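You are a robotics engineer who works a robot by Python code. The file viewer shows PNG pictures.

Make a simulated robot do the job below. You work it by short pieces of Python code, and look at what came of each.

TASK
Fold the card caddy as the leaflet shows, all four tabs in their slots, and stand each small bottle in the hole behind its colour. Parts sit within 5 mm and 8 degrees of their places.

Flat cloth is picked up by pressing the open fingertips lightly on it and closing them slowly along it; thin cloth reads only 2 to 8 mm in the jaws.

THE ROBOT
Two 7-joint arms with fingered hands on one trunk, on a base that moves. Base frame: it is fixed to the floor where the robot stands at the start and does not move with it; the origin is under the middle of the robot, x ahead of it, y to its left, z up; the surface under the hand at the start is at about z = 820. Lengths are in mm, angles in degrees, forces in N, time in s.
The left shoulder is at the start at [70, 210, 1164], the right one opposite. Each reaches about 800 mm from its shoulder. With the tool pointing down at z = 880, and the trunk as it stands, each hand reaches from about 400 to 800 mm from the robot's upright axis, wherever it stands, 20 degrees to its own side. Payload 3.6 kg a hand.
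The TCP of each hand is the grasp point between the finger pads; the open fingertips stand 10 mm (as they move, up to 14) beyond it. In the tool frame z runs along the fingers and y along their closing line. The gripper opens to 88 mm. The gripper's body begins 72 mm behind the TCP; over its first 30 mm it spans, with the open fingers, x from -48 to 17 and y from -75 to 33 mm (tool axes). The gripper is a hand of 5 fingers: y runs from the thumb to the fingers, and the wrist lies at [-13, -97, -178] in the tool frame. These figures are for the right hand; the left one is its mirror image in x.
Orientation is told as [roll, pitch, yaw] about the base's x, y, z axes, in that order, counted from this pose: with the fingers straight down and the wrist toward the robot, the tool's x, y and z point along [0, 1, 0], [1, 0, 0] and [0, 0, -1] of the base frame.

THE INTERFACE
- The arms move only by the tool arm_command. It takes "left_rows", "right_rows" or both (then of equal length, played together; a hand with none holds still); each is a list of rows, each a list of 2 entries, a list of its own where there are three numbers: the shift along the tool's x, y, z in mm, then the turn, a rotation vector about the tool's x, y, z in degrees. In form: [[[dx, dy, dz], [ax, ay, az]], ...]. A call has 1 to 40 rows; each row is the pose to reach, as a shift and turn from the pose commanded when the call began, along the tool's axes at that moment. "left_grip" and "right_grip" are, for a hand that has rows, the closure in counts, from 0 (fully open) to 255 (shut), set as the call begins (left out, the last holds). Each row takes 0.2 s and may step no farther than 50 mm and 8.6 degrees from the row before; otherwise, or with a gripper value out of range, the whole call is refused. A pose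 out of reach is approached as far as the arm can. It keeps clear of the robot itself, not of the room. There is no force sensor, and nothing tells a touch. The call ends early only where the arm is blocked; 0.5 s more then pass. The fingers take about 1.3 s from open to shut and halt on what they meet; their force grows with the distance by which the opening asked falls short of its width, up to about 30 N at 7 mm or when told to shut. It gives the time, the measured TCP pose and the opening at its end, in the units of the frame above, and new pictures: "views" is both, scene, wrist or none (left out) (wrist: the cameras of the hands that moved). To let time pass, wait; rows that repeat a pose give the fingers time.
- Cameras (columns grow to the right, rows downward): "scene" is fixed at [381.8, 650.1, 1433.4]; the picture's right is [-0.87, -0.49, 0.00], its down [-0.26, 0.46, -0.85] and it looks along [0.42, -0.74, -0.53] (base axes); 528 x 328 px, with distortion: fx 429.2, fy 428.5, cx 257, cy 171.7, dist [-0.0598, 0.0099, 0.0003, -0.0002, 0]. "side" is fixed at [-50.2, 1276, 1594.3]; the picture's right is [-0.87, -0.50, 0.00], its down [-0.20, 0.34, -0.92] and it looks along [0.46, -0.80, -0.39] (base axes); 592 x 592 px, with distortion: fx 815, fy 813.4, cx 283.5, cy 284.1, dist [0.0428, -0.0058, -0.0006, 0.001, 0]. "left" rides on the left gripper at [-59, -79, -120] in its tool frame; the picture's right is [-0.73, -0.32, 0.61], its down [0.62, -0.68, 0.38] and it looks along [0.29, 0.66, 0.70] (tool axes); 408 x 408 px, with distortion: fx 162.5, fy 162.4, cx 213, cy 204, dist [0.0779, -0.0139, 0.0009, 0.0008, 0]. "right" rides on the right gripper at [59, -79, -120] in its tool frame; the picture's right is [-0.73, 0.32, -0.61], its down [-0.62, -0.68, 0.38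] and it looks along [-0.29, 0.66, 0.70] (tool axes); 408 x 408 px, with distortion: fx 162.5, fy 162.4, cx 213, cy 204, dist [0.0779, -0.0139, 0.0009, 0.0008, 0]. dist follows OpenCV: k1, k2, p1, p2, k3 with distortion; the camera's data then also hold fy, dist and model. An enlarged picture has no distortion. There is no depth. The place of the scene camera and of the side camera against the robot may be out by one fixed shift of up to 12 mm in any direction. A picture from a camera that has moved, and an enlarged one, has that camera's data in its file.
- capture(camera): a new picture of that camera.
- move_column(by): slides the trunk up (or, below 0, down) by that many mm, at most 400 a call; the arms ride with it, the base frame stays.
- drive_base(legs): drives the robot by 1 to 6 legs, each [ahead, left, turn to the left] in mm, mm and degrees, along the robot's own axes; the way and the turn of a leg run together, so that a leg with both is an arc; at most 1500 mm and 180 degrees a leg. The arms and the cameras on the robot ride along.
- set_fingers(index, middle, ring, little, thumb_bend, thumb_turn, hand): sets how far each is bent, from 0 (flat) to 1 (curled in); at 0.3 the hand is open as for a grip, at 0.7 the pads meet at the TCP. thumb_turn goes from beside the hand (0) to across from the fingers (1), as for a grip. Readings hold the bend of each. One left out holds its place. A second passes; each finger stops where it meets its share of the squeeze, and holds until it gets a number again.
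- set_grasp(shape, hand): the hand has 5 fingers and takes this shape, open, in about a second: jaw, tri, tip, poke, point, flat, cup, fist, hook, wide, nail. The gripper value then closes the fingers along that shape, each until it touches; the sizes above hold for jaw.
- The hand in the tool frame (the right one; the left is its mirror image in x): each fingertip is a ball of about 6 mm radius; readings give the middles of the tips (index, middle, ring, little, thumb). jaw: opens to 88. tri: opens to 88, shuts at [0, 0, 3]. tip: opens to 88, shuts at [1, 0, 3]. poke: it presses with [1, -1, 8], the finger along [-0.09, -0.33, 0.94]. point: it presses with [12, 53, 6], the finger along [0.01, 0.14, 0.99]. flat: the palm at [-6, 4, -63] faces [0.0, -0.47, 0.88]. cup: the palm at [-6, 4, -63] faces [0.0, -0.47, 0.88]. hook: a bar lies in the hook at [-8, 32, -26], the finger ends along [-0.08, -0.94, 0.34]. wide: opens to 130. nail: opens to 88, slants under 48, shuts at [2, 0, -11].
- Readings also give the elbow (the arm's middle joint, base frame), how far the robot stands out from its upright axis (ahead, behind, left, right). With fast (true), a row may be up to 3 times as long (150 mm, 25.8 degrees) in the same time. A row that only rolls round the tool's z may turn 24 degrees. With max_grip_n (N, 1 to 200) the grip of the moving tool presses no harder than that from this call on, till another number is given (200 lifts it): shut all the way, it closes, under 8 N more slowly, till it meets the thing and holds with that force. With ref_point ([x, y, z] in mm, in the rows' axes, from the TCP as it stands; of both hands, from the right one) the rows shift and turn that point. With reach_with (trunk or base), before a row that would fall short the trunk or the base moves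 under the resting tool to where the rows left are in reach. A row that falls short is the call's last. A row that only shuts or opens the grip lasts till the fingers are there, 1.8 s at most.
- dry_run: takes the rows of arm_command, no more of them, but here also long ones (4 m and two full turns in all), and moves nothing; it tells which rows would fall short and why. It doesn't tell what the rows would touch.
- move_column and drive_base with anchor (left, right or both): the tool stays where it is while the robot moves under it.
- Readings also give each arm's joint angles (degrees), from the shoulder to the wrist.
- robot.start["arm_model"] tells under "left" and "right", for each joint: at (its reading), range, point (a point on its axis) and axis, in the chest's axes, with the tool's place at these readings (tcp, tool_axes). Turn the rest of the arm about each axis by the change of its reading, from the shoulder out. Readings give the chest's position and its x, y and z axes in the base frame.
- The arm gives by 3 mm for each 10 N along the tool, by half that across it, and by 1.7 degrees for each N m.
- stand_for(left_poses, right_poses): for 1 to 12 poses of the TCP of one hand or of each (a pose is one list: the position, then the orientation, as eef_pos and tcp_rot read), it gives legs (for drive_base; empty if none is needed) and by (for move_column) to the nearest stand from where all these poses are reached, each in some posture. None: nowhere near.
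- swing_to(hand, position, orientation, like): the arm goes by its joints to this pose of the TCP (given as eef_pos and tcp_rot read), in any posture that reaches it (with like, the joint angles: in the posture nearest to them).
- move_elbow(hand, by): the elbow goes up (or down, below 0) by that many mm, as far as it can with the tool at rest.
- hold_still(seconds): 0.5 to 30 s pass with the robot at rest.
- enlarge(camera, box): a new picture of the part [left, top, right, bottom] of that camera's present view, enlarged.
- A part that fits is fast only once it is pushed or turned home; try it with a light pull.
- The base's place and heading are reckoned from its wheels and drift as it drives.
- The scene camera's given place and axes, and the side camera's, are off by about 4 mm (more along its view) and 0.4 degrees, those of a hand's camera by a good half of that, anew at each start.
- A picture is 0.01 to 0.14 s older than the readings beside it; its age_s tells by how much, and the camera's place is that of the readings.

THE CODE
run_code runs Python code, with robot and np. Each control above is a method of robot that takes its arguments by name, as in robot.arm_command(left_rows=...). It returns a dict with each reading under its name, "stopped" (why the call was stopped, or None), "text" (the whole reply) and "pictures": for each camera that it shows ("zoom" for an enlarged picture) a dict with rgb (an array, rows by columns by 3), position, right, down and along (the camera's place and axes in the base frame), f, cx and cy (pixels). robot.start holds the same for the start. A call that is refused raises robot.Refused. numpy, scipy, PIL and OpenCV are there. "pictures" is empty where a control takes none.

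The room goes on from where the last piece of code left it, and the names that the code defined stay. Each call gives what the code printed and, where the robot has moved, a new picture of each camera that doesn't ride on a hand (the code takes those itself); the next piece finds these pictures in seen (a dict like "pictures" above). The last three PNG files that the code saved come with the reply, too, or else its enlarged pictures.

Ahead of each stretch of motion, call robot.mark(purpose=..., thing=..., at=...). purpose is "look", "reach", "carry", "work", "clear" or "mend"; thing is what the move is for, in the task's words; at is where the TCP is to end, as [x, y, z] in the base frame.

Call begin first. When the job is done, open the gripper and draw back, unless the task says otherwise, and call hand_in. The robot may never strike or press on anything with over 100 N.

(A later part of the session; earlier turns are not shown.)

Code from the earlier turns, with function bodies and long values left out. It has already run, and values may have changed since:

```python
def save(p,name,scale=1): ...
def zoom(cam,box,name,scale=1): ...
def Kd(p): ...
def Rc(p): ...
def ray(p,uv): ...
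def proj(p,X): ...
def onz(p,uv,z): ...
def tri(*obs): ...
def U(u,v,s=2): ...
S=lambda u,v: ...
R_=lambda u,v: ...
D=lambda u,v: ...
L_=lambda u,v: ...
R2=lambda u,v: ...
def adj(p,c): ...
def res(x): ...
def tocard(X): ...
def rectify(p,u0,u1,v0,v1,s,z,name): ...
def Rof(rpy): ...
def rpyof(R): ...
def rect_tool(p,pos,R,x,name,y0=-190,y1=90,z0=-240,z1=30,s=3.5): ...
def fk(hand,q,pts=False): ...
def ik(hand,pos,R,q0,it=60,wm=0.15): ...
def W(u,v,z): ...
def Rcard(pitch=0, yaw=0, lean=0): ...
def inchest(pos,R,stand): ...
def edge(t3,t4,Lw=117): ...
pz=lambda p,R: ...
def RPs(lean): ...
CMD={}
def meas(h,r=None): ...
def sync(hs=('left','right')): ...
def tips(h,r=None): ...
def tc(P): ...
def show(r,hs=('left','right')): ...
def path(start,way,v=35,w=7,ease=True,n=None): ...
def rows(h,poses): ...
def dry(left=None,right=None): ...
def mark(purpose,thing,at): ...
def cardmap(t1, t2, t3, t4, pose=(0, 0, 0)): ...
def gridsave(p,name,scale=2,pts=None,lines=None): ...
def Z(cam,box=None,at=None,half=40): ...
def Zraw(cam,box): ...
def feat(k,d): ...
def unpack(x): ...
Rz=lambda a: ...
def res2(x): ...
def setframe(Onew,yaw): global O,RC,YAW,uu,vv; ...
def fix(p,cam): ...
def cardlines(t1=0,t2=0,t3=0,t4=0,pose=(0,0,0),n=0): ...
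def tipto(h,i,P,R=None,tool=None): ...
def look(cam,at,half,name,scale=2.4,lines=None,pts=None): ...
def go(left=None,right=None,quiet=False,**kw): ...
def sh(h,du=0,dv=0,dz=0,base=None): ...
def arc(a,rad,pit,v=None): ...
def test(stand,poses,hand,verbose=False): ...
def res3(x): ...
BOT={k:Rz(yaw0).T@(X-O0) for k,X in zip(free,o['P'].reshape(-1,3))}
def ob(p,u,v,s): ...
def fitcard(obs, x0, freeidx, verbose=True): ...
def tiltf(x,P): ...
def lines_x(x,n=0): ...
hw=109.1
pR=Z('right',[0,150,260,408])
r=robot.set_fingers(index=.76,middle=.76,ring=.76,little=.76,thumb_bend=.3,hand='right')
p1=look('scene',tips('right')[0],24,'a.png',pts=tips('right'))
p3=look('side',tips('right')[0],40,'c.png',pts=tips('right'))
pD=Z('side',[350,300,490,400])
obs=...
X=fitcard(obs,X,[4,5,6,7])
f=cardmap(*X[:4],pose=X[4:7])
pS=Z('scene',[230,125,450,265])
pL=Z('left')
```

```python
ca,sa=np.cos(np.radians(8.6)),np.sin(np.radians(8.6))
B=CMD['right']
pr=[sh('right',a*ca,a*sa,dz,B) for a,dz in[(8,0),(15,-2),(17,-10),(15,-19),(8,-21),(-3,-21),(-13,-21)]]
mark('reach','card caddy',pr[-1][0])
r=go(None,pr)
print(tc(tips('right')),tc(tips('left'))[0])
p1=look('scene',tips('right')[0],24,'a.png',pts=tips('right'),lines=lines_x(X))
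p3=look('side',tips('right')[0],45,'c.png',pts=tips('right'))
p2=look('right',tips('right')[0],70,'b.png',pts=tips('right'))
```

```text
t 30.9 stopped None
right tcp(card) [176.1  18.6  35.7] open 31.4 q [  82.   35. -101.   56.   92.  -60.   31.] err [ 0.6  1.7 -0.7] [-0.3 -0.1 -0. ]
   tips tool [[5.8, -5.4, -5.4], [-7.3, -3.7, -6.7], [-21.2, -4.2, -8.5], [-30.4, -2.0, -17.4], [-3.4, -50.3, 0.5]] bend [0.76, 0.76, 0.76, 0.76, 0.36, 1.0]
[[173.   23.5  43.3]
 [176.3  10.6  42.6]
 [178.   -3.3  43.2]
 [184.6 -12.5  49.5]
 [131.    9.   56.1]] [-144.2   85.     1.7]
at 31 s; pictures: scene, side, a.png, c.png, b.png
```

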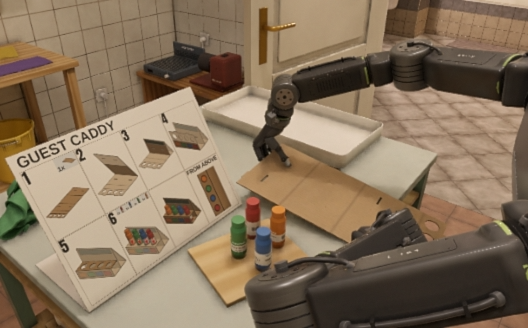

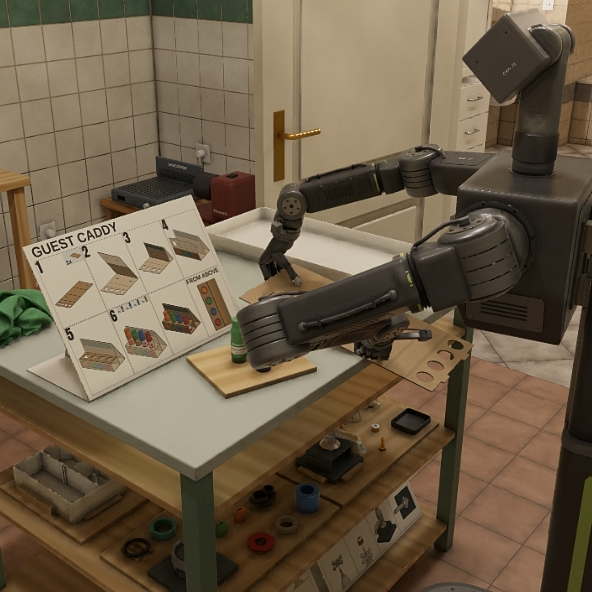

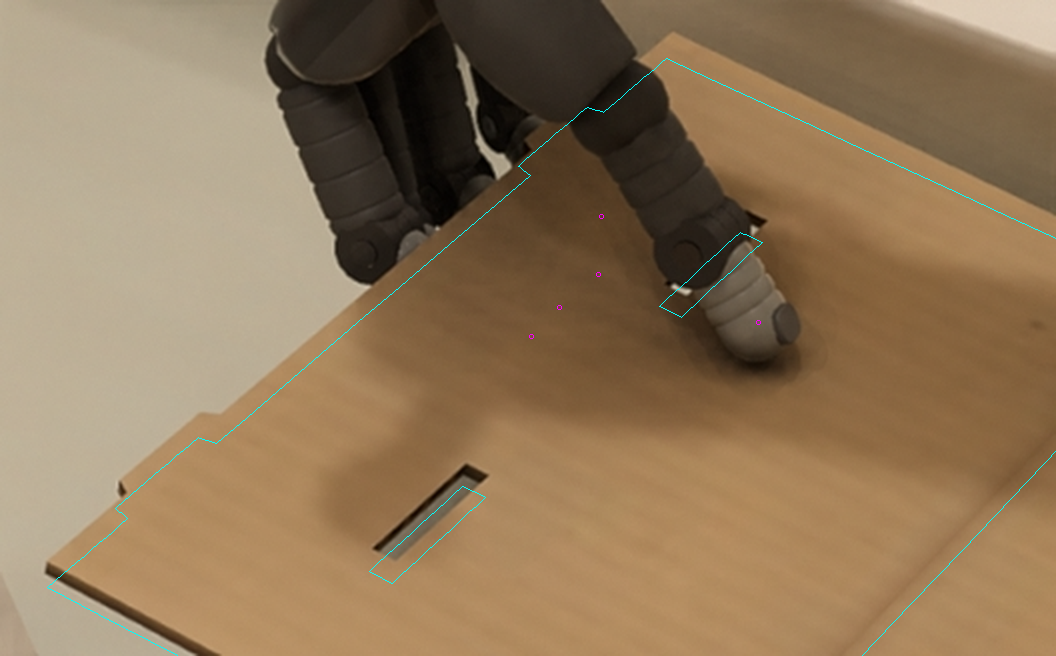

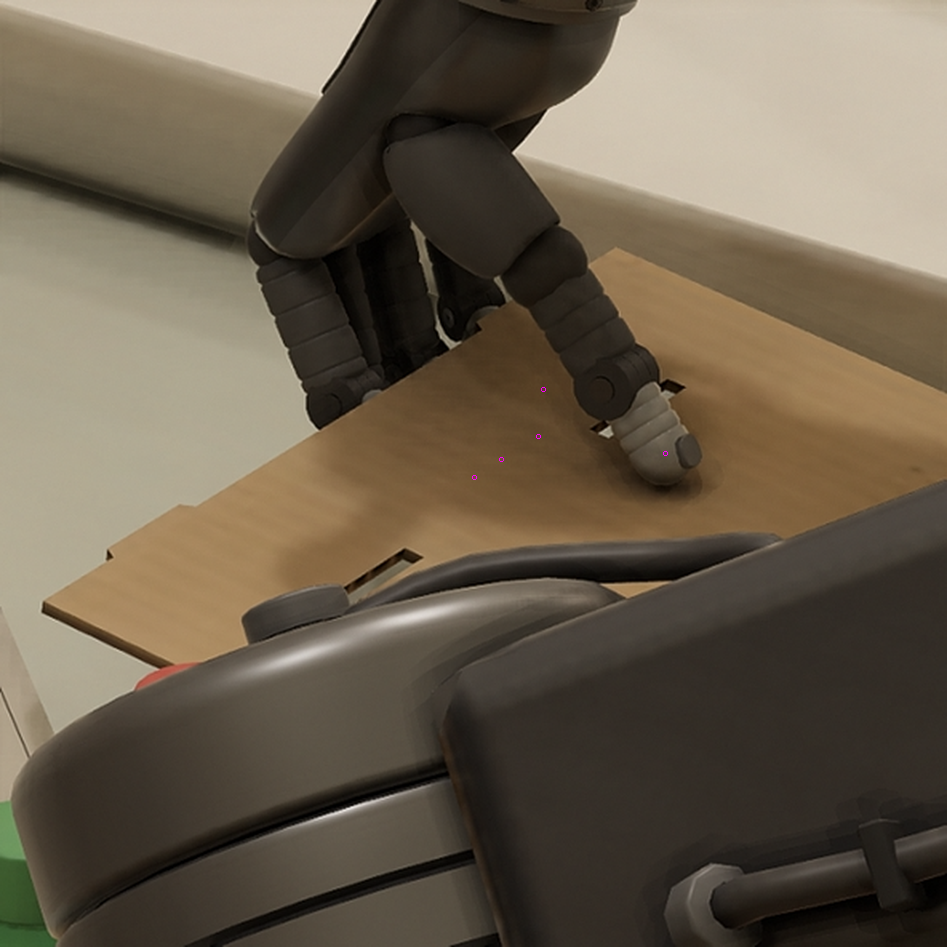

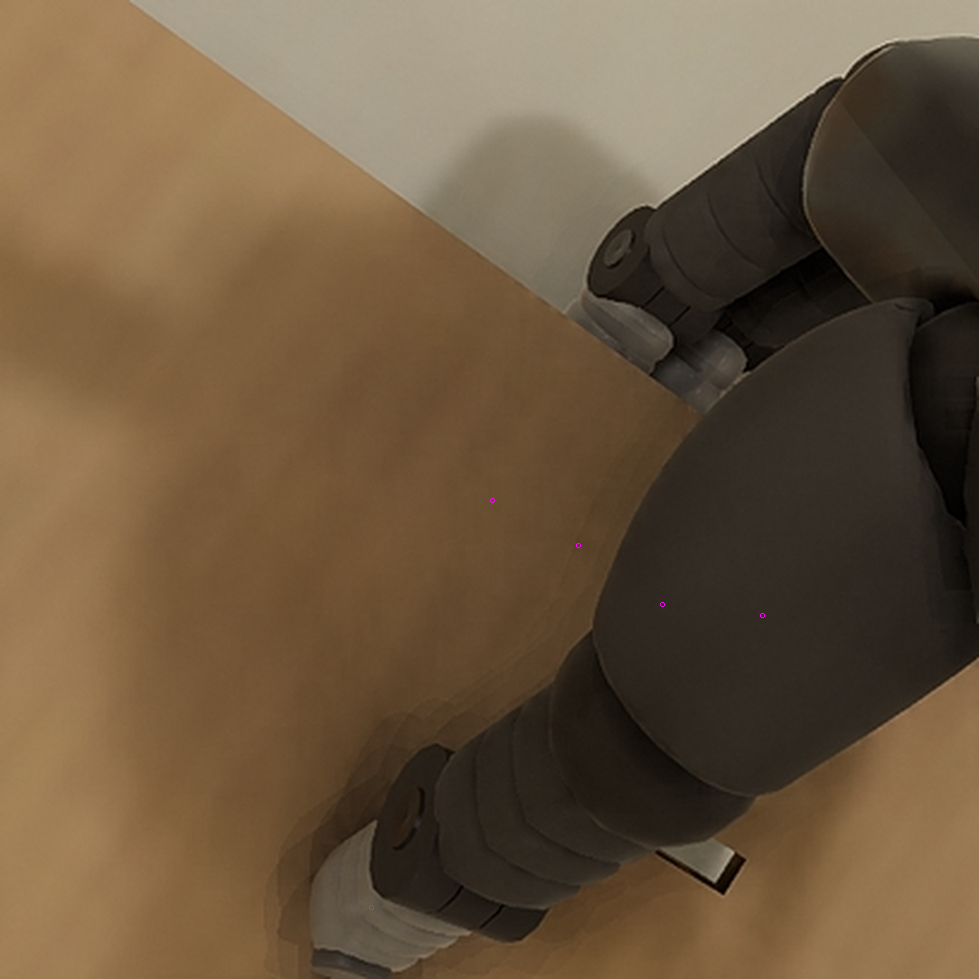

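```python
FT=np.array([5.8,-5.4,-5.4])
t0=tc(CMD['right'][0]+CMD['right'][1]@FT); print(t0)
Rg=tipto('right',0,W(t0[0]+45,t0[1]-44,t0[2]+10),Rcard(-19,0,-6),FT)
pl=path(CMD['left'],[sh('left',du=50,dz=1.2)],n=8); pr=path(CMD['right'],[Rg],n=8)
dry(pl,pr)
mark('work','card caddy',Rg[0])
r=go(pl,pr)
print(tc(tips('right')),tc(tips('left'))[0])
pS=Z('scene',[215,115,435,255]); save(pS,'a.png',2)
pR=Z('right'); save(pR,'b.png',2.4)
pL=Z('left'); save(pL,'c.png',2.4)
```

```text
[172.4  21.7  44.1]
every row is in reach
left fingertips at the last pose, as now bent (base frame): [[563.0, -75.0, 823.0], [546.0, -13.0, 867.0], [556.0, -4.0, 871.0], [564.0, 2.0, 875.0], [546.0, -54.0, 845.0]]
right fingertips at the last pose, as now bent (base frame): [[853.0, -241.0, 876.0], [853.0, -254.0, 875.0], [850.0, -267.0, 877.0], [852.0, -278.0, 883.0], [808.0, -239.0, 884.0]]
t 33.2 stopped None
left tcp(card) [-126.3  128.9   -1. ] open 0.2 q [  70.   22. -111.  117.   21.  -48.   63.] err [-2.9 -0.3  1. ] [-0.8 -0.5 -0.4]
   tips tool [[-10.3, 54.2, -0.6], [7.7, -5.8, -48.8], [21.2, -8.4, -51.6], [30.7, -7.9, -55.5], [-14.3, 25.7, -23.3]] bend [0.27, 1.0, 1.0, 1.0, 0.99, 0.87]
right tcp(card) [222.4 -28.   46. ] open 31.4 q [ 81.  36. -99.  47.  90. -56.  30.] err [ 1.8 -0.5 -0.7] [-0.5 -0.1  0.2]
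   tips tool [[5.8, -5.4, -5.4], [-7.3, -3.7, -6.7], [-22.1, -6.5, -10.2], [-31.4, -3.1, -18.0], [-3.4, -50.3, 0.5]] bend [0.76, 0.76, 0.77, 0.76, 0.36, 1.0]
[[219.2 -22.7  53.3]
 [220.8 -35.9  52.8]
 [218.9 -51.   55.7]
 [224.3 -61.   61.1]
 [174.6 -31.4  61.5]] [-96.   83.2   5. ]
at 33 s; pictures: scene, side, a.png, b.png, c.png
```

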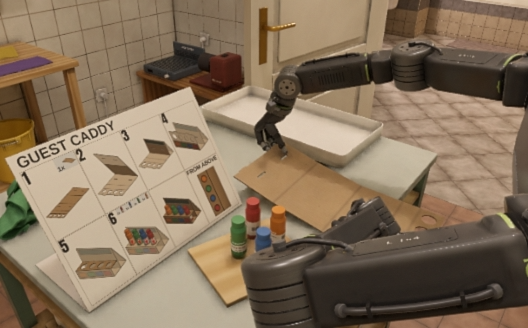

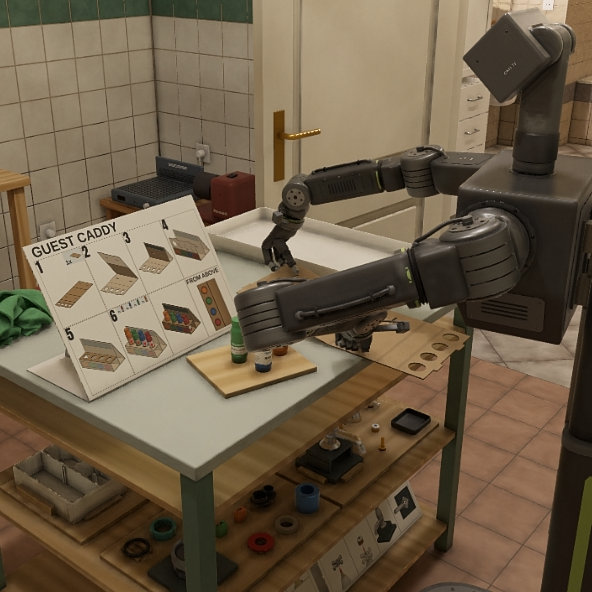

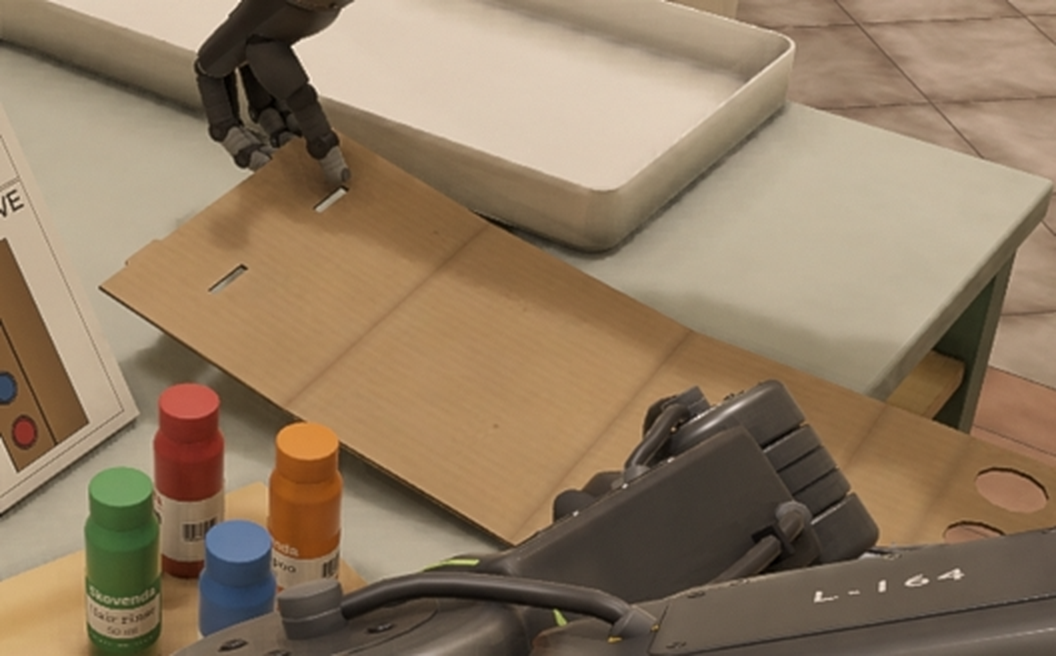

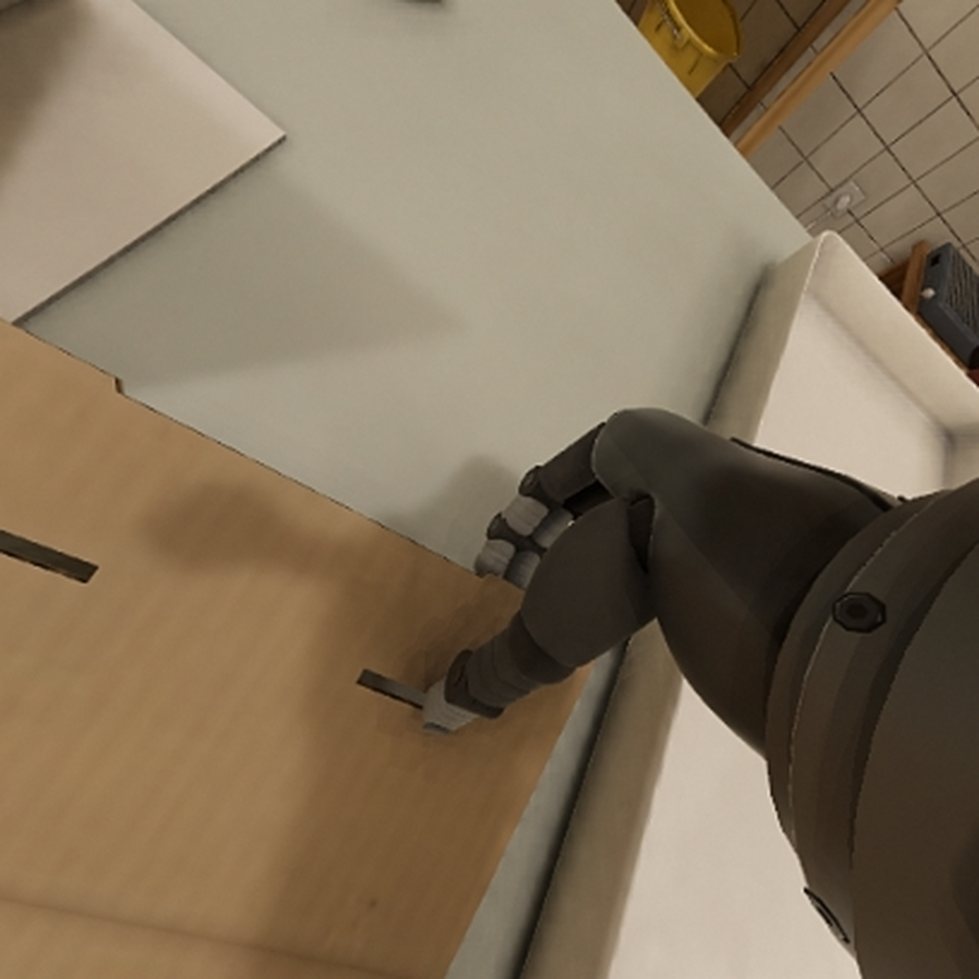

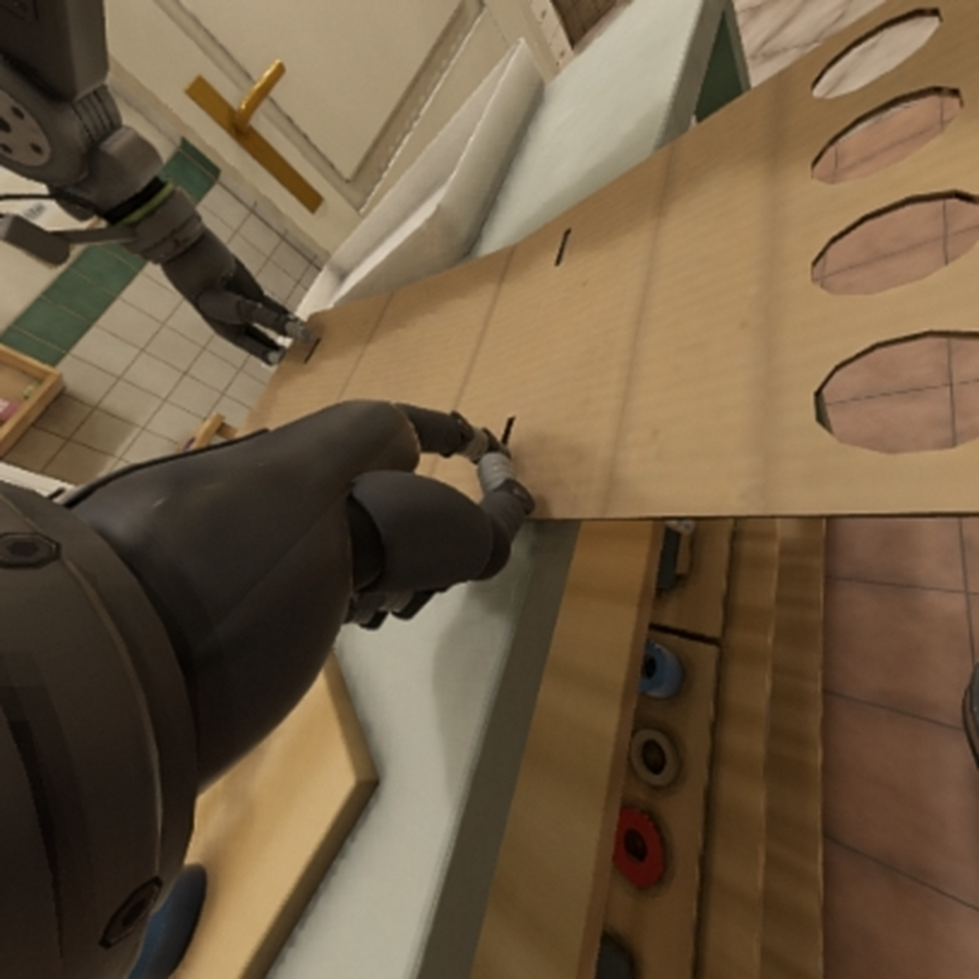

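```python
obs=[(*ob(pS,99,287,2),(297.9,hw)),(*ob(pS,227,278,2),(255.4,51.8)),(*ob(pS,331,199,2),(255.4,-51.8)),(*ob(pS,486,224,2),(179.5,-hw)),(*ob(pS,288,411,2),(179.5,hw)),(*ob(pS,692,333,2),(48.5,-hw)),(*ob(pS,513,544,2),(48.5,hw)),(*ob(pS,1011,488,2),(-133.3,-77.9)),(*ob(pS,890,404,2),(-59,-hw)),
(*ob(pR,117,377,2.4),(301.3,56.5)),(*ob(pR,98,566,2.4),(257.8,35.9)),(*ob(pR,88,583,2.4),(253,35.9)),(*ob(pR,364,669,2.4),(257.8,-35.9)),(*ob(pR,356,684,2.4),(253,-35.9)),(*ob(pL,563,247,2.4),(0,-69.8)),(*ob(pL,512,417,2.4),(0,53.9))]
X=fitcard(obs,[0,0,10,3,-75,0,5,0,0],[2,3,4,5,6])
def info(X):
    f=cardmap(*X[:4],pose=X[4:7]); Q=lambda P:Rz(X[6]).T@(np.array(P)-[X[4],X[5],0])
    print('edge',[f(297.9,v) for v in(hw,0,-hw)]); print('local: left tip',Q(tc(tips('left'))[0]),'right tips',[Q(t) for t in tc(tips('right'))], 'edge',Q(f(297.9,0)))
info(X)
gridsave(pL,'c.png',2.4,lines=lines_x(X),pts=tips('left')[:1]); p1=look('scene',tips('right')[0],24,'a.png',pts=tips('right'),lines=lines_x(X))
```

```text
t1,t2,t3,t4,u,v,yaw,tilt,dz [  0.    0.   12.9   2.5 -82.8   3.5   6.2   0.    0. ] res mm [1.2 1.1 0.6 2.2 1.7 1.7 1.3 4.5 3.3 0.9 0.7 0.5 0.6 0.6 2.9 0.9]
edge [array([193.8, 143.2,  60.5]), array([205.6,  34.7,  60.5]), array([217.3, -73.8,  60.5])]
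local: left tip [-4.6 80.6  5. ] right tips [array([297.4, -58.6,  53.3]), array([297.6, -71.8,  52.8]), array([294. , -86.6,  55.7]), array([298.4, -97.1,  61.1]), array([252.1, -62.4,  61.5])] edge [290.   -0.   60.5]
at 33 s; pictures: c.png, a.png
```

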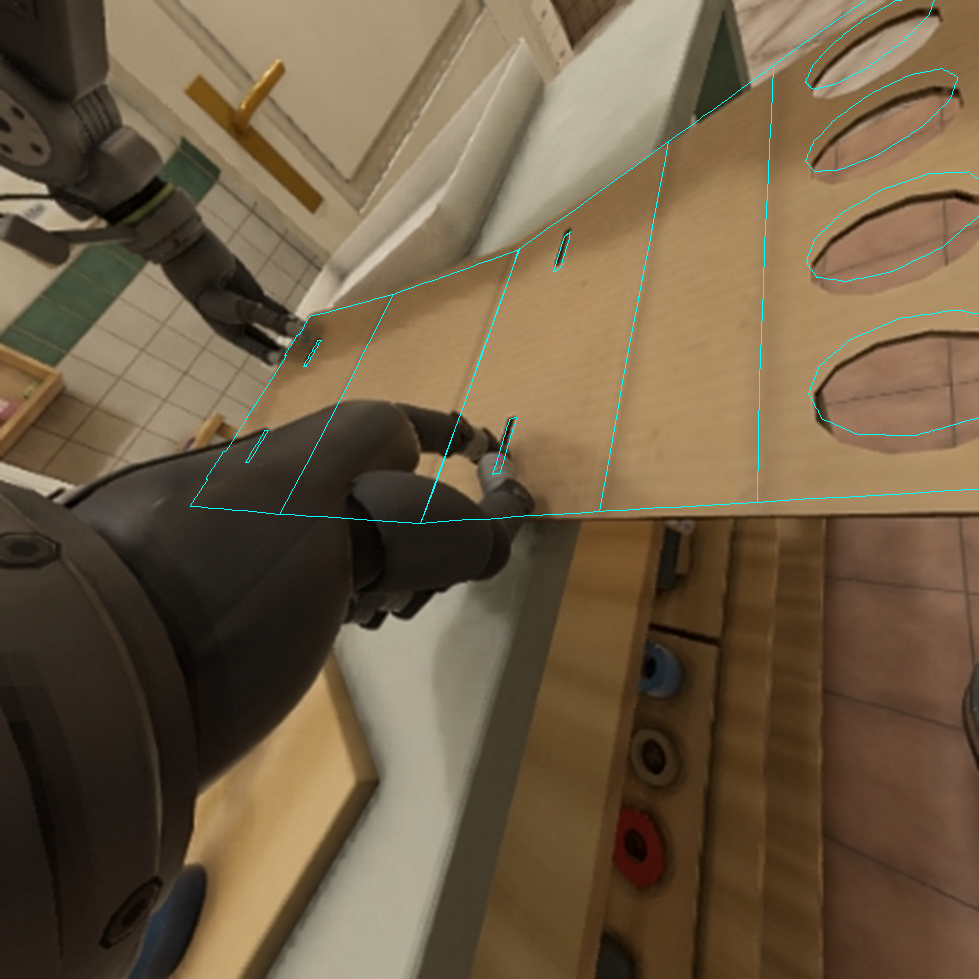

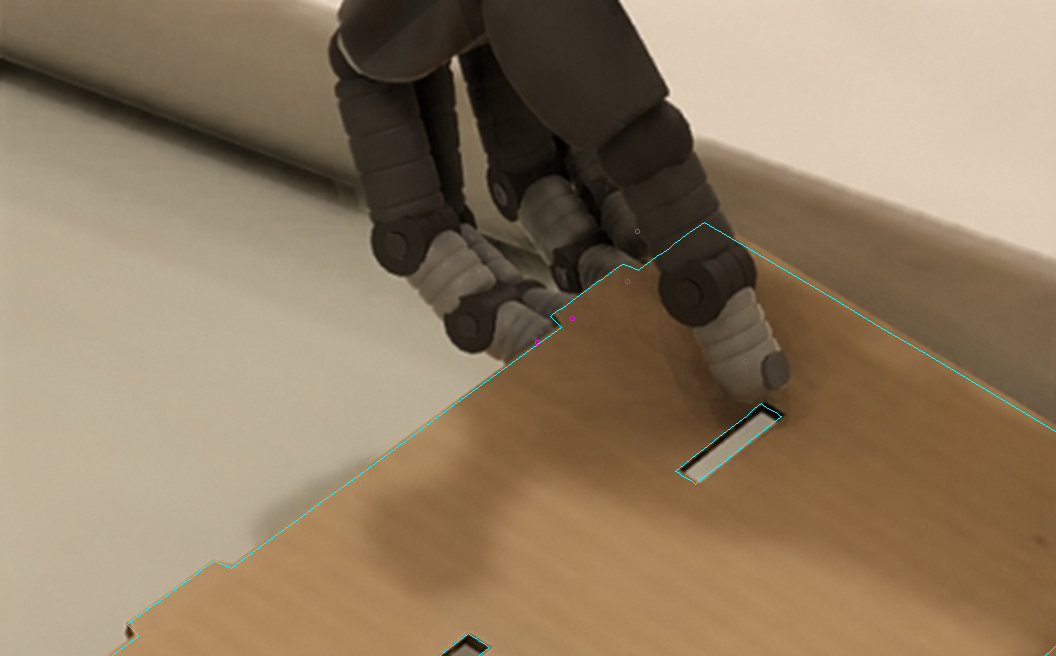

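```python
def WL(X,u,v,z): return W(*(np.array([X[4],X[5],0])+Rz(X[6])@np.array([u,v,z],float)))
def edge(t3,t4,Lw=118.4):
    a=np.array([48.5+131*np.cos(np.radians(t3)),-1.35+131*np.sin(np.radians(t3))]); f=np.radians(t3+t4)
    return a+Lw*np.array([np.cos(f),np.sin(f)])
X2=X.copy(); X2[4]=-10
LT=np.array([-11.7,53,-0.3])
for zt_ in (1187,1250,1320):
    s=(187.6,39.6,2.85,zt_); print(zt_,'left',test(s,[tipto('left',0,W(u,85,3),Rcard(5,-45),LT) for u in (-96,-55)],'left'))
    for lean in (-6,-20,-32):
        P=[(WL(X,edge(t3,t4,102)[0],-58,edge(t3,t4,102)[1]),Rcard(p,6,lean)) for t3,t4,p in((15,3,-22),(30,5,-22),(45,6,-22),(58,6,-20))]
        P2=[(WL(X2,edge(t3,t4,102)[0],-58,edge(t3,t4,102)[1]),Rcard(p,6,lean)) for t3,t4,p in((58,15,-15),(75,25,10),(70,55,35),(60,90,55),(55,110,65),(55,125,70))]
        print('   ',lean,test(s,P,'right'),test(s,P2,'right'))
```

```text
1187 left [27. 30.]
    -6 [18. 14. 11.  8.] [12. 15.  0.  6. 11. 18.]
    -20 [21. 17. 15. 13.] [17. 18.  5. 12. 16. 15.]
    -32 [23. 20. 18. 19.] [22. 22. 11.  4.  3.  2.]
1250 left [34. 36.]
    -6 [23. 18. 15. 13.] [17. 16.  5. 14. 18. 21.]
    -20 [26. 22. 19. 19.] [23. 19. 10. 21. 18. 14.]
    -32 [26. 24. 23. 25.] [29. 24. 14.  2. -0. -2.]
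1320 left [43. 40.]
    -6 [27. 23. 19. 18.] [23. 20. 14. 19. 21. 16.]
    -20 [18. 26. 24. 25.] [30. 24. 19. 19. 11.  6.]
    -32 [ -7. -34. -56. -73.] [36. 29.  9. -4. -6. -9.]
at 33 s; pictures: none, as the robot has not moved
```

```python
def wallpt(t3,t4,d,n):
    # d mm in from the wall's free edge, n mm out from its middle plane (outer face side)
    f=np.radians(t3+t4); e=edge(t3,t4,118.4-d); return e+n*np.array([np.sin(f),-np.cos(f)])
def hookpose(t3,t4,d,pit,yaw,lean,v=-56):
    e=wallpt(t3,t4,d,7.4); return tipto('right',0,WL(X,e[0],v,e[1]),Rcard(pit,yaw,lean),FT)
pr=[hookpose(*a) for a in[(12.3,2.5,-2,-19,1,-6),(12.6,2.5,6,-19,2.5,-6),(14,3,12,-19,4,-6),(18,3.5,15,-20,5,-7),(24,4,16,-20,6,-8),(31,5,17,-21,6,-9),(38,5.5,18,-21,6,-10),(45,6,19,-22,6,-11),(51,6,20,-22,6,-12),(55,6,20,-22,6,-12)]]
print([tc(p+R@FT) for p,R in pr[:3]],tc(CMD['right'][0]+CMD['right'][1]@FT))
dry(None,pr)
mark('work','card caddy',pr[-1][0])
r=go(None,pr)
print(tc(tips('right')),tc(tips('left'))[0])
Xp=X.copy(); Xp[2:4]=55,6
pS=Z('scene',[215,40,445,255]); gridsave(pS,'a.png',2,lines=lines_x(Xp))
pR=Z('right'); save(pR,'b.png',2.4)
pL=Z('left'); save(pL,'c.png',2.4)
```

```text
[array([216.3, -20.4,  50.2]), array([208.4, -21.3,  49.4]), array([201.2, -22.1,  54.4])] [217.4 -22.3  54.1]
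every row is in reach
right fingertips at the last pose, as now bent (base frame): [[736.0, -228.0, 1010.0], [736.0, -241.0, 1008.0], [732.0, -255.0, 1010.0], [736.0, -267.0, 1014.0], [691.0, -231.0, 1020.0]]
t 36.2 stopped None
right tcp(card) [102.9 -36.1 179.5] open 31.5 q [ 98.  62. -99.  93.  91. -70.  45.] err [-0.1  1.2 -0.9] [-0.3 -0.2 -0. ]
   tips tool [[4.2, -3.8, -3.1], [-7.8, -3.5, -6.0], [-22.0, -3.8, -9.3], [-30.0, -1.7, -17.5], [-3.4, -50.3, 0.5]] bend [0.75, 0.76, 0.76, 0.76, 0.36, 1.0]
[[100.5 -32.9 184.5]
 [102.2 -45.1 184.8]
 [103.5 -59.6 185.2]
 [108.8 -68.6 190.4]
 [ 56.4 -44.2 197. ]] [-98.   83.    4.6]
at 36 s; pictures: scene, side, a.png, b.png, c.png
```

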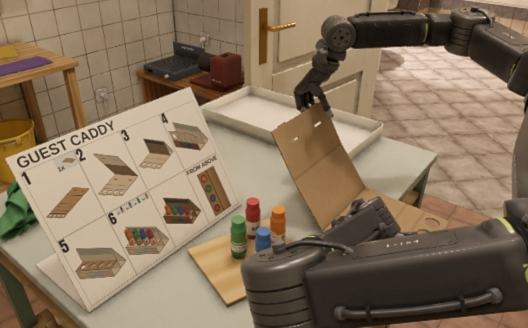

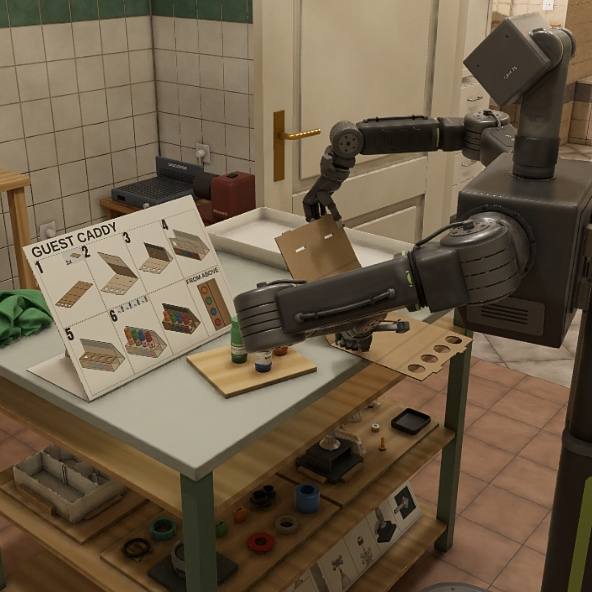

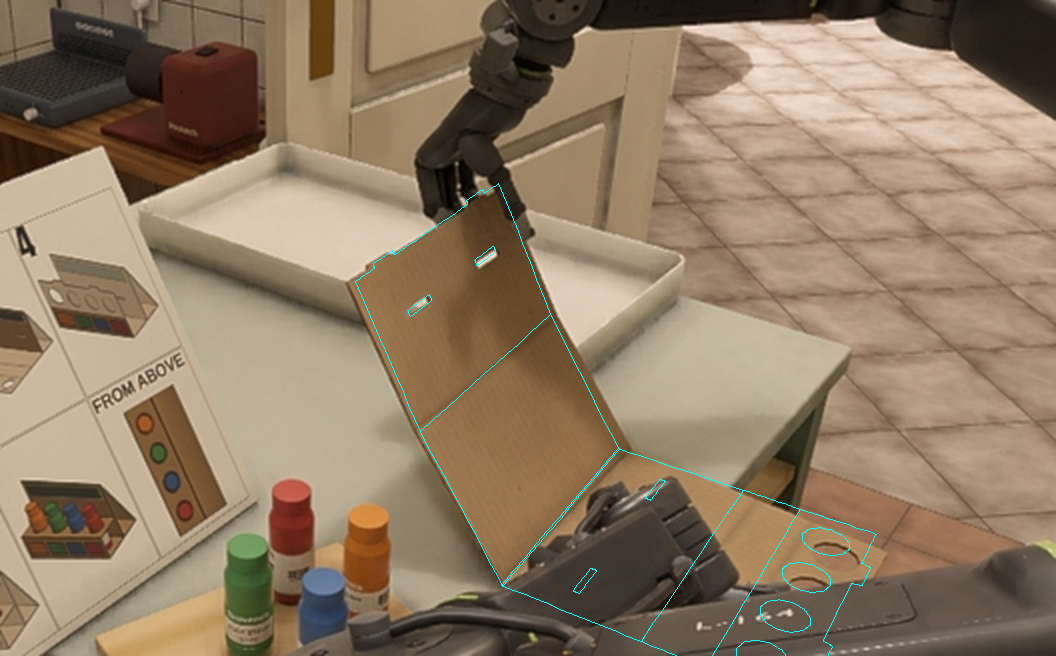

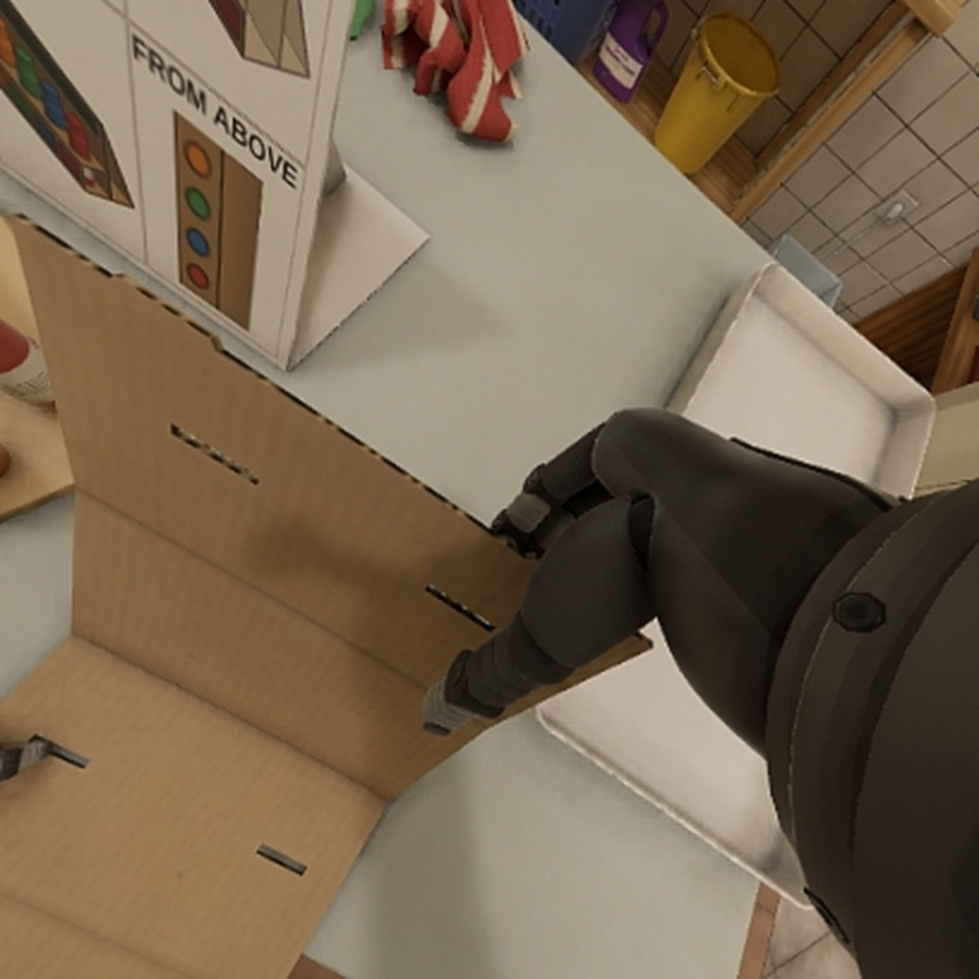

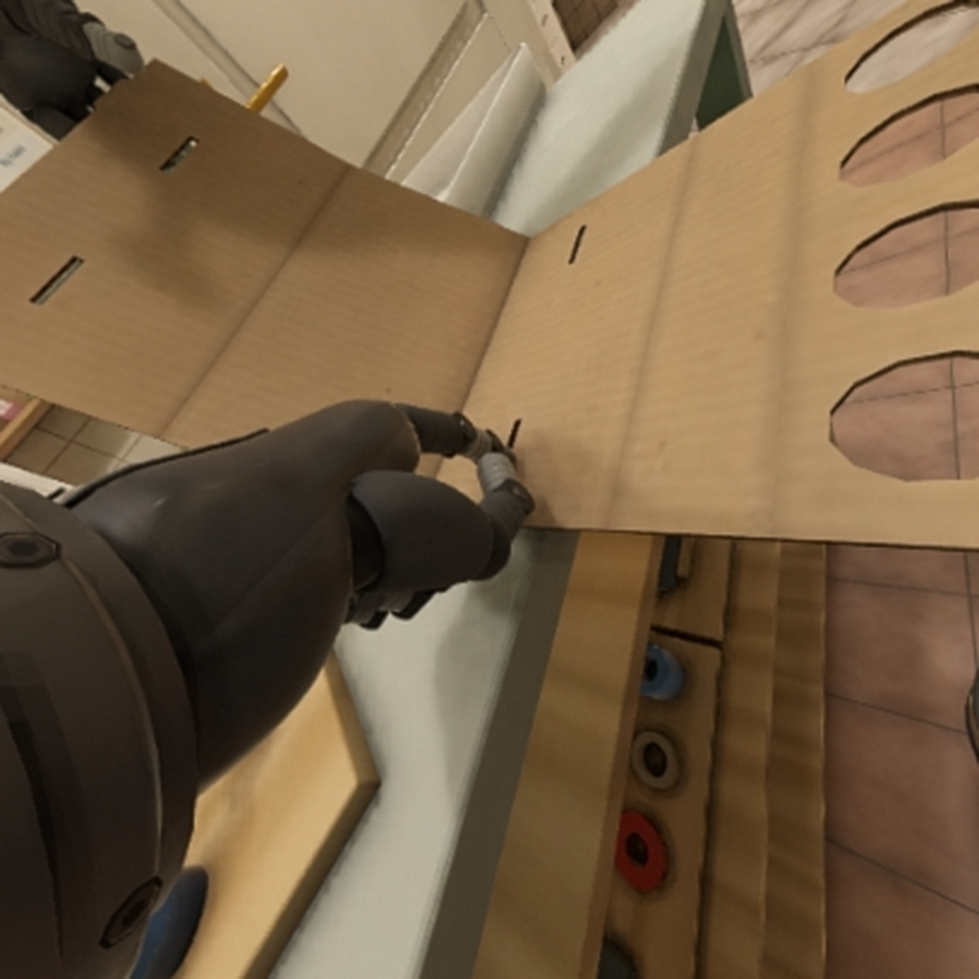

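```python
obs=[(*ob(pS,349,282,2),(297.9,hw)),(*ob(pS,420,303,2),(255.4,51.8)),(*ob(pS,486,257,2),(255.4,-51.8)),(*ob(pS,553,316,2),(179.5,-hw)),(*ob(pS,418,433,2),(179.5,hw)),(*ob(pS,629,450,2),(48.5,-hw)),(*ob(pS,502,584,2),(48.5,hw)),(*ob(pS,886,553,2),(-162.9,-hw)),
(*ob(pR,72,634,2.4),(48.5,hw)),(*ob(pR,390,800,2.4),(48.5,-hw)),(*ob(pR,75,489,2.4),(179.5,hw)),(*ob(pR,214,455,2.4),(255.4,51.8)),(*ob(pR,460,608,2.4),(255.4,-51.8)),(*ob(pR,282,860,2.4),(0,-69.8)),(*ob(pR,651,646,2.4),(297.9,-hw)),
(*ob(pL,578,244,2.4),(0,-69.8)),(*ob(pL,528,237,2.4),(48.5,-hw)),(*ob(pL,349,165,2.4),(179.5,-hw)),(*ob(pL,154,60,2.4),(297.9,-hw)),(*ob(pL,180,153,2.4),(255.4,-51.8)),(*ob(pL,57,280,2.4),(255.4,51.8)),(*ob(pL,158,438,2.4),(179.5,hw))]
X=fitcard(obs,[0,0,55,6,-83,3,8,0,0],[1,2,3,4,5,6,7]); info(X)
```

```text
t1,t2,t3,t4,u,v,yaw,tilt,dz [  0.   -1.3  48.9   6.8 -89.    3.6   3.5   2.5   0. ] res mm [2.  1.8 1.9 4.8 3.8 3.  2.7 0.1 0.6 1.3 1.  0.6 0.3 2.2 0.8 2.1 3.9 2.1 0.3 1.7 0.3 2. ]
edge [array([104.4, 124.6, 195.9]), array([110.9,  15.7, 195.9]), array([117.5, -93.2, 195.9])]
local: left tip [-4.3 79.8  4.6] right tips [array([186.9, -47.9, 184.5]), array([187.9, -60.2, 184.8]), array([188.3, -74.7, 185.2]), array([193.1, -84. , 190.4]), array([142.2, -56.4, 197. ])] edge [200.3   0.  195.9]
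at 36 s; pictures: none, as the robot has not moved
```

```python
def WX(X,u,v,z): return W(*tiltf(X,np.array([X[4],X[5],0])+Rz(X[6])@np.array([u,v,z],float)))
e=wallpt(54,7,21,0)
Pp=(WX(X,e[0],-54,e[1]),Rcard(-25,3.5,-13)); print(tc(Pp[0]),tc(CMD['right'][0]))
pr=path(CMD['right'],[Pp],n=4); pr+=[pr[-1]]*2
mark('work','card caddy',Pp[0])
r=go(None,pr,right_grip=255,max_grip_n=14)
print(tc(tips('right')),tc(tips('left'))[0])
Xp=X.copy(); Xp[2:4]=54,7
pS=Z('scene',[215,40,445,255]); gridsave(pS,'a.png',2,lines=lines_x(Xp))
pR=Z('right'); gridsave(pR,'b.png',2.4,lines=lines_x(Xp))
p3=look('side',tips('right')[0],45,'c.png',pts=tips('right'))
```

```text
[ 78.2 -40.2 198.6] [103.1 -37.3 180.4]
t 38.2 stopped None
right tcp(card) [ 79.1 -40.1 197.8] open 8.9 q [ 102.   64. -100.   97.   94.  -74.   49.] err [ 0.9  0.1 -0.9] [-0.5  0.1 -0. ]
   tips tool [[5.2, 9.2, 4.2], [-9.0, 9.9, 3.1], [-23.0, 11.6, 0.5], [-36.2, 8.0, -9.8], [0.3, -14.7, 3.1]] bend [0.66, 0.66, 0.66, 0.7, 0.64, 1.0]
[[ 85.8 -33.7 191.2]
 [ 86.4 -47.8 189.1]
 [ 88.5 -61.9 187.9]
 [ 89.2 -77.  195.9]
 [ 64.5 -40.  201.3]] [-96.4  82.9   5.3]
at 38 s; pictures: scene, side, a.png, b.png, c.png
```

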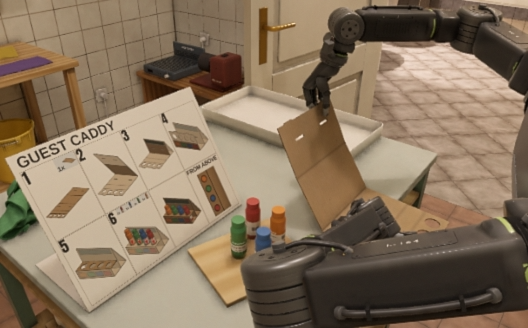

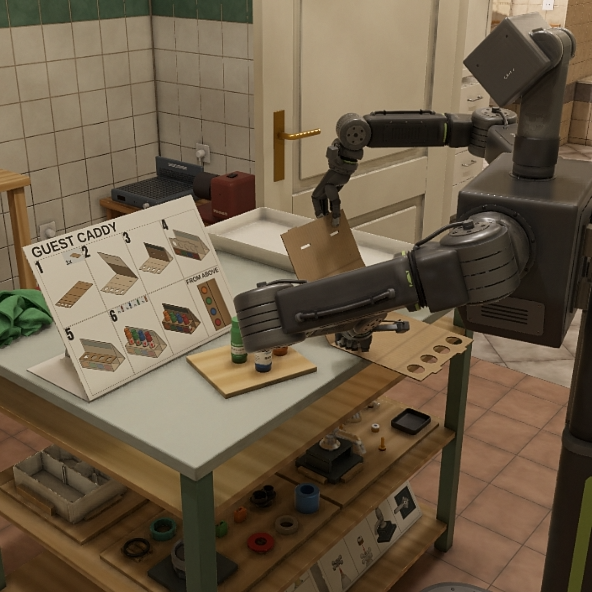

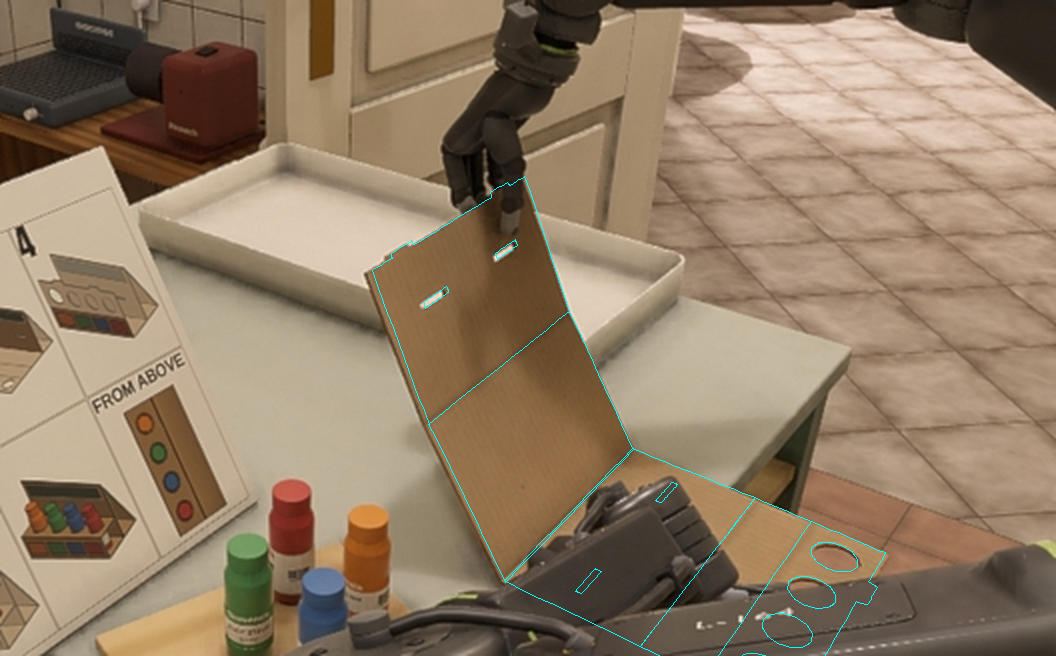

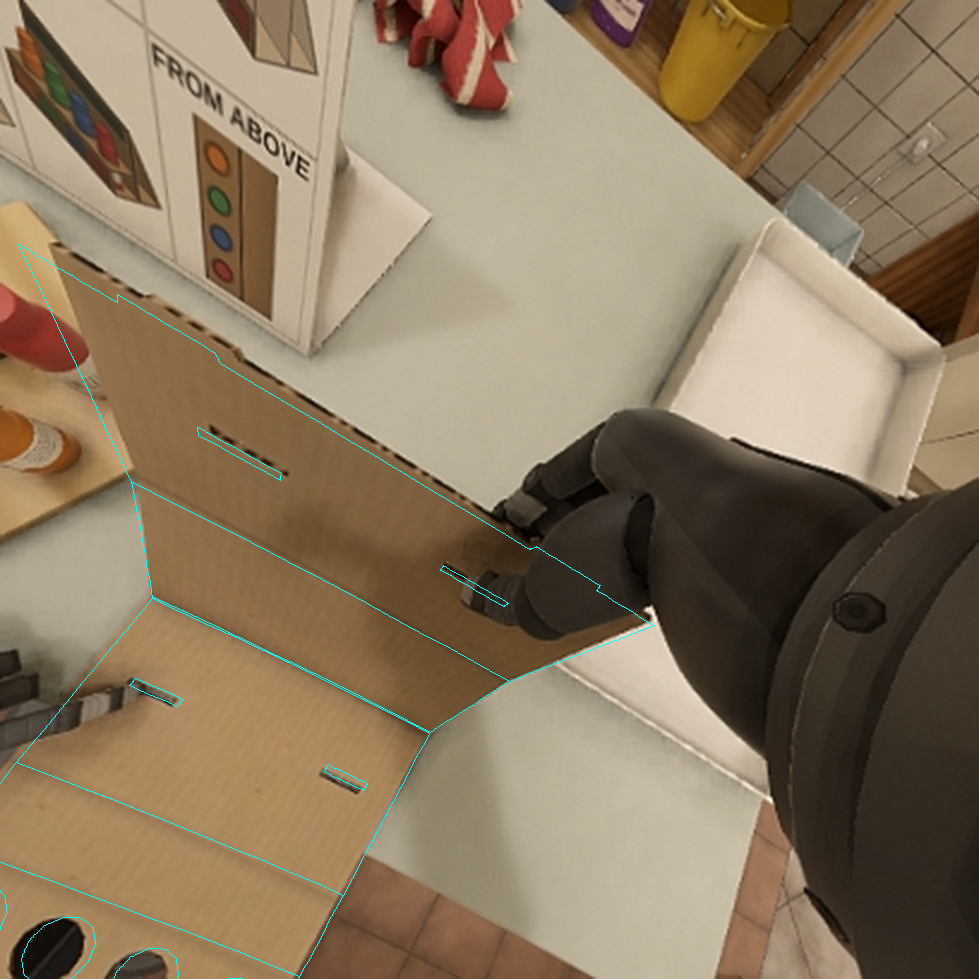

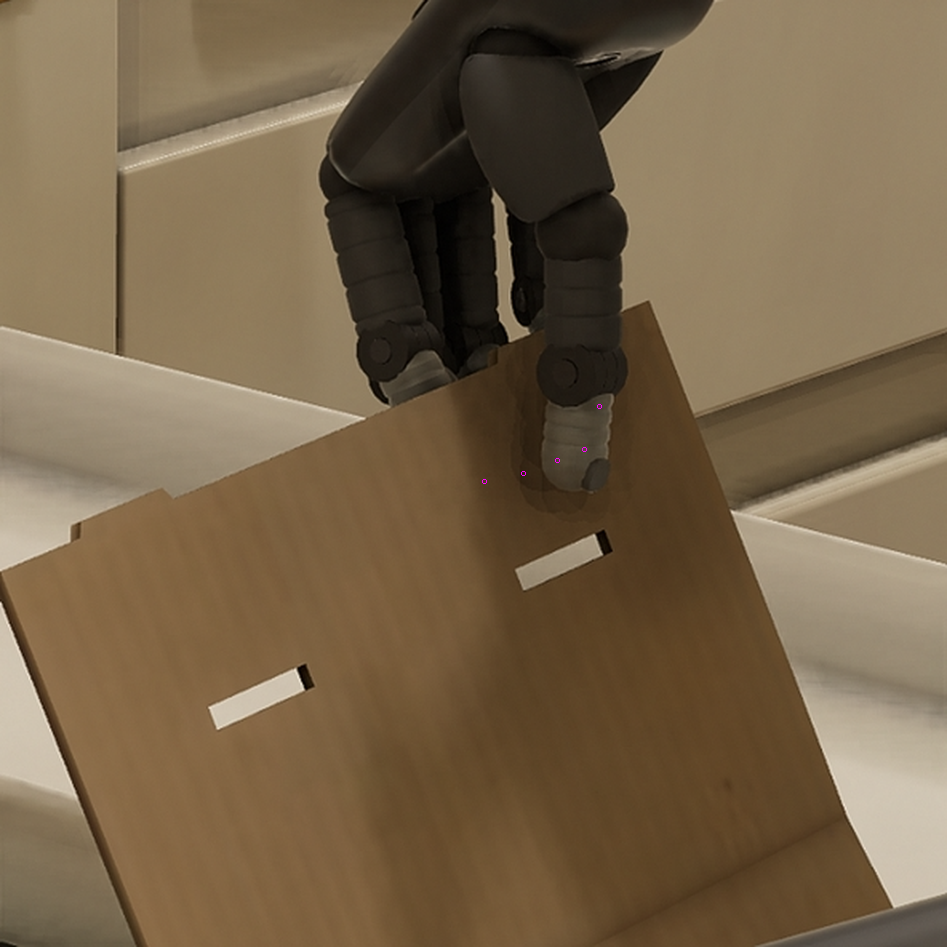

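```python
r=go(None,[CMD['right']],right_grip=255,max_grip_n=14)
print(tc(tips('right')),tc(tips('left'))[0])
pR=Z('right'); save(pR,'b.png',2.4)
p3=look('side',tips('right')[0],60,'c.png')
pL=Z('left'); save(pL,'a.png',2.4)
```

```text
t 39.4 stopped None
right tcp(card) [ 79.2 -39.8 198. ] open 2.4 q [ 102.   64. -100.   97.   94.  -74.   49.] err [ 1.   0.5 -0.7] [-0.5  0.1 -0. ]
   tips tool [[4.7, 7.2, 3.7], [-9.9, 8.0, 2.8], [-22.8, 7.7, 0.2], [-36.0, 7.8, -10.1], [0.4, -3.5, 0.5]] bend [0.68, 0.69, 0.69, 0.7, 0.72, 1.0]
[[ 84.3 -34.1 192.6]
 [ 84.9 -48.5 190.2]
 [ 85.3 -61.7 190.1]
 [ 89.3 -76.6 196.5]
 [ 75.8 -39.4 199.1]] [-95.8  82.6   4.2]
at 39 s; pictures: scene, side, b.png, c.png, a.png
```

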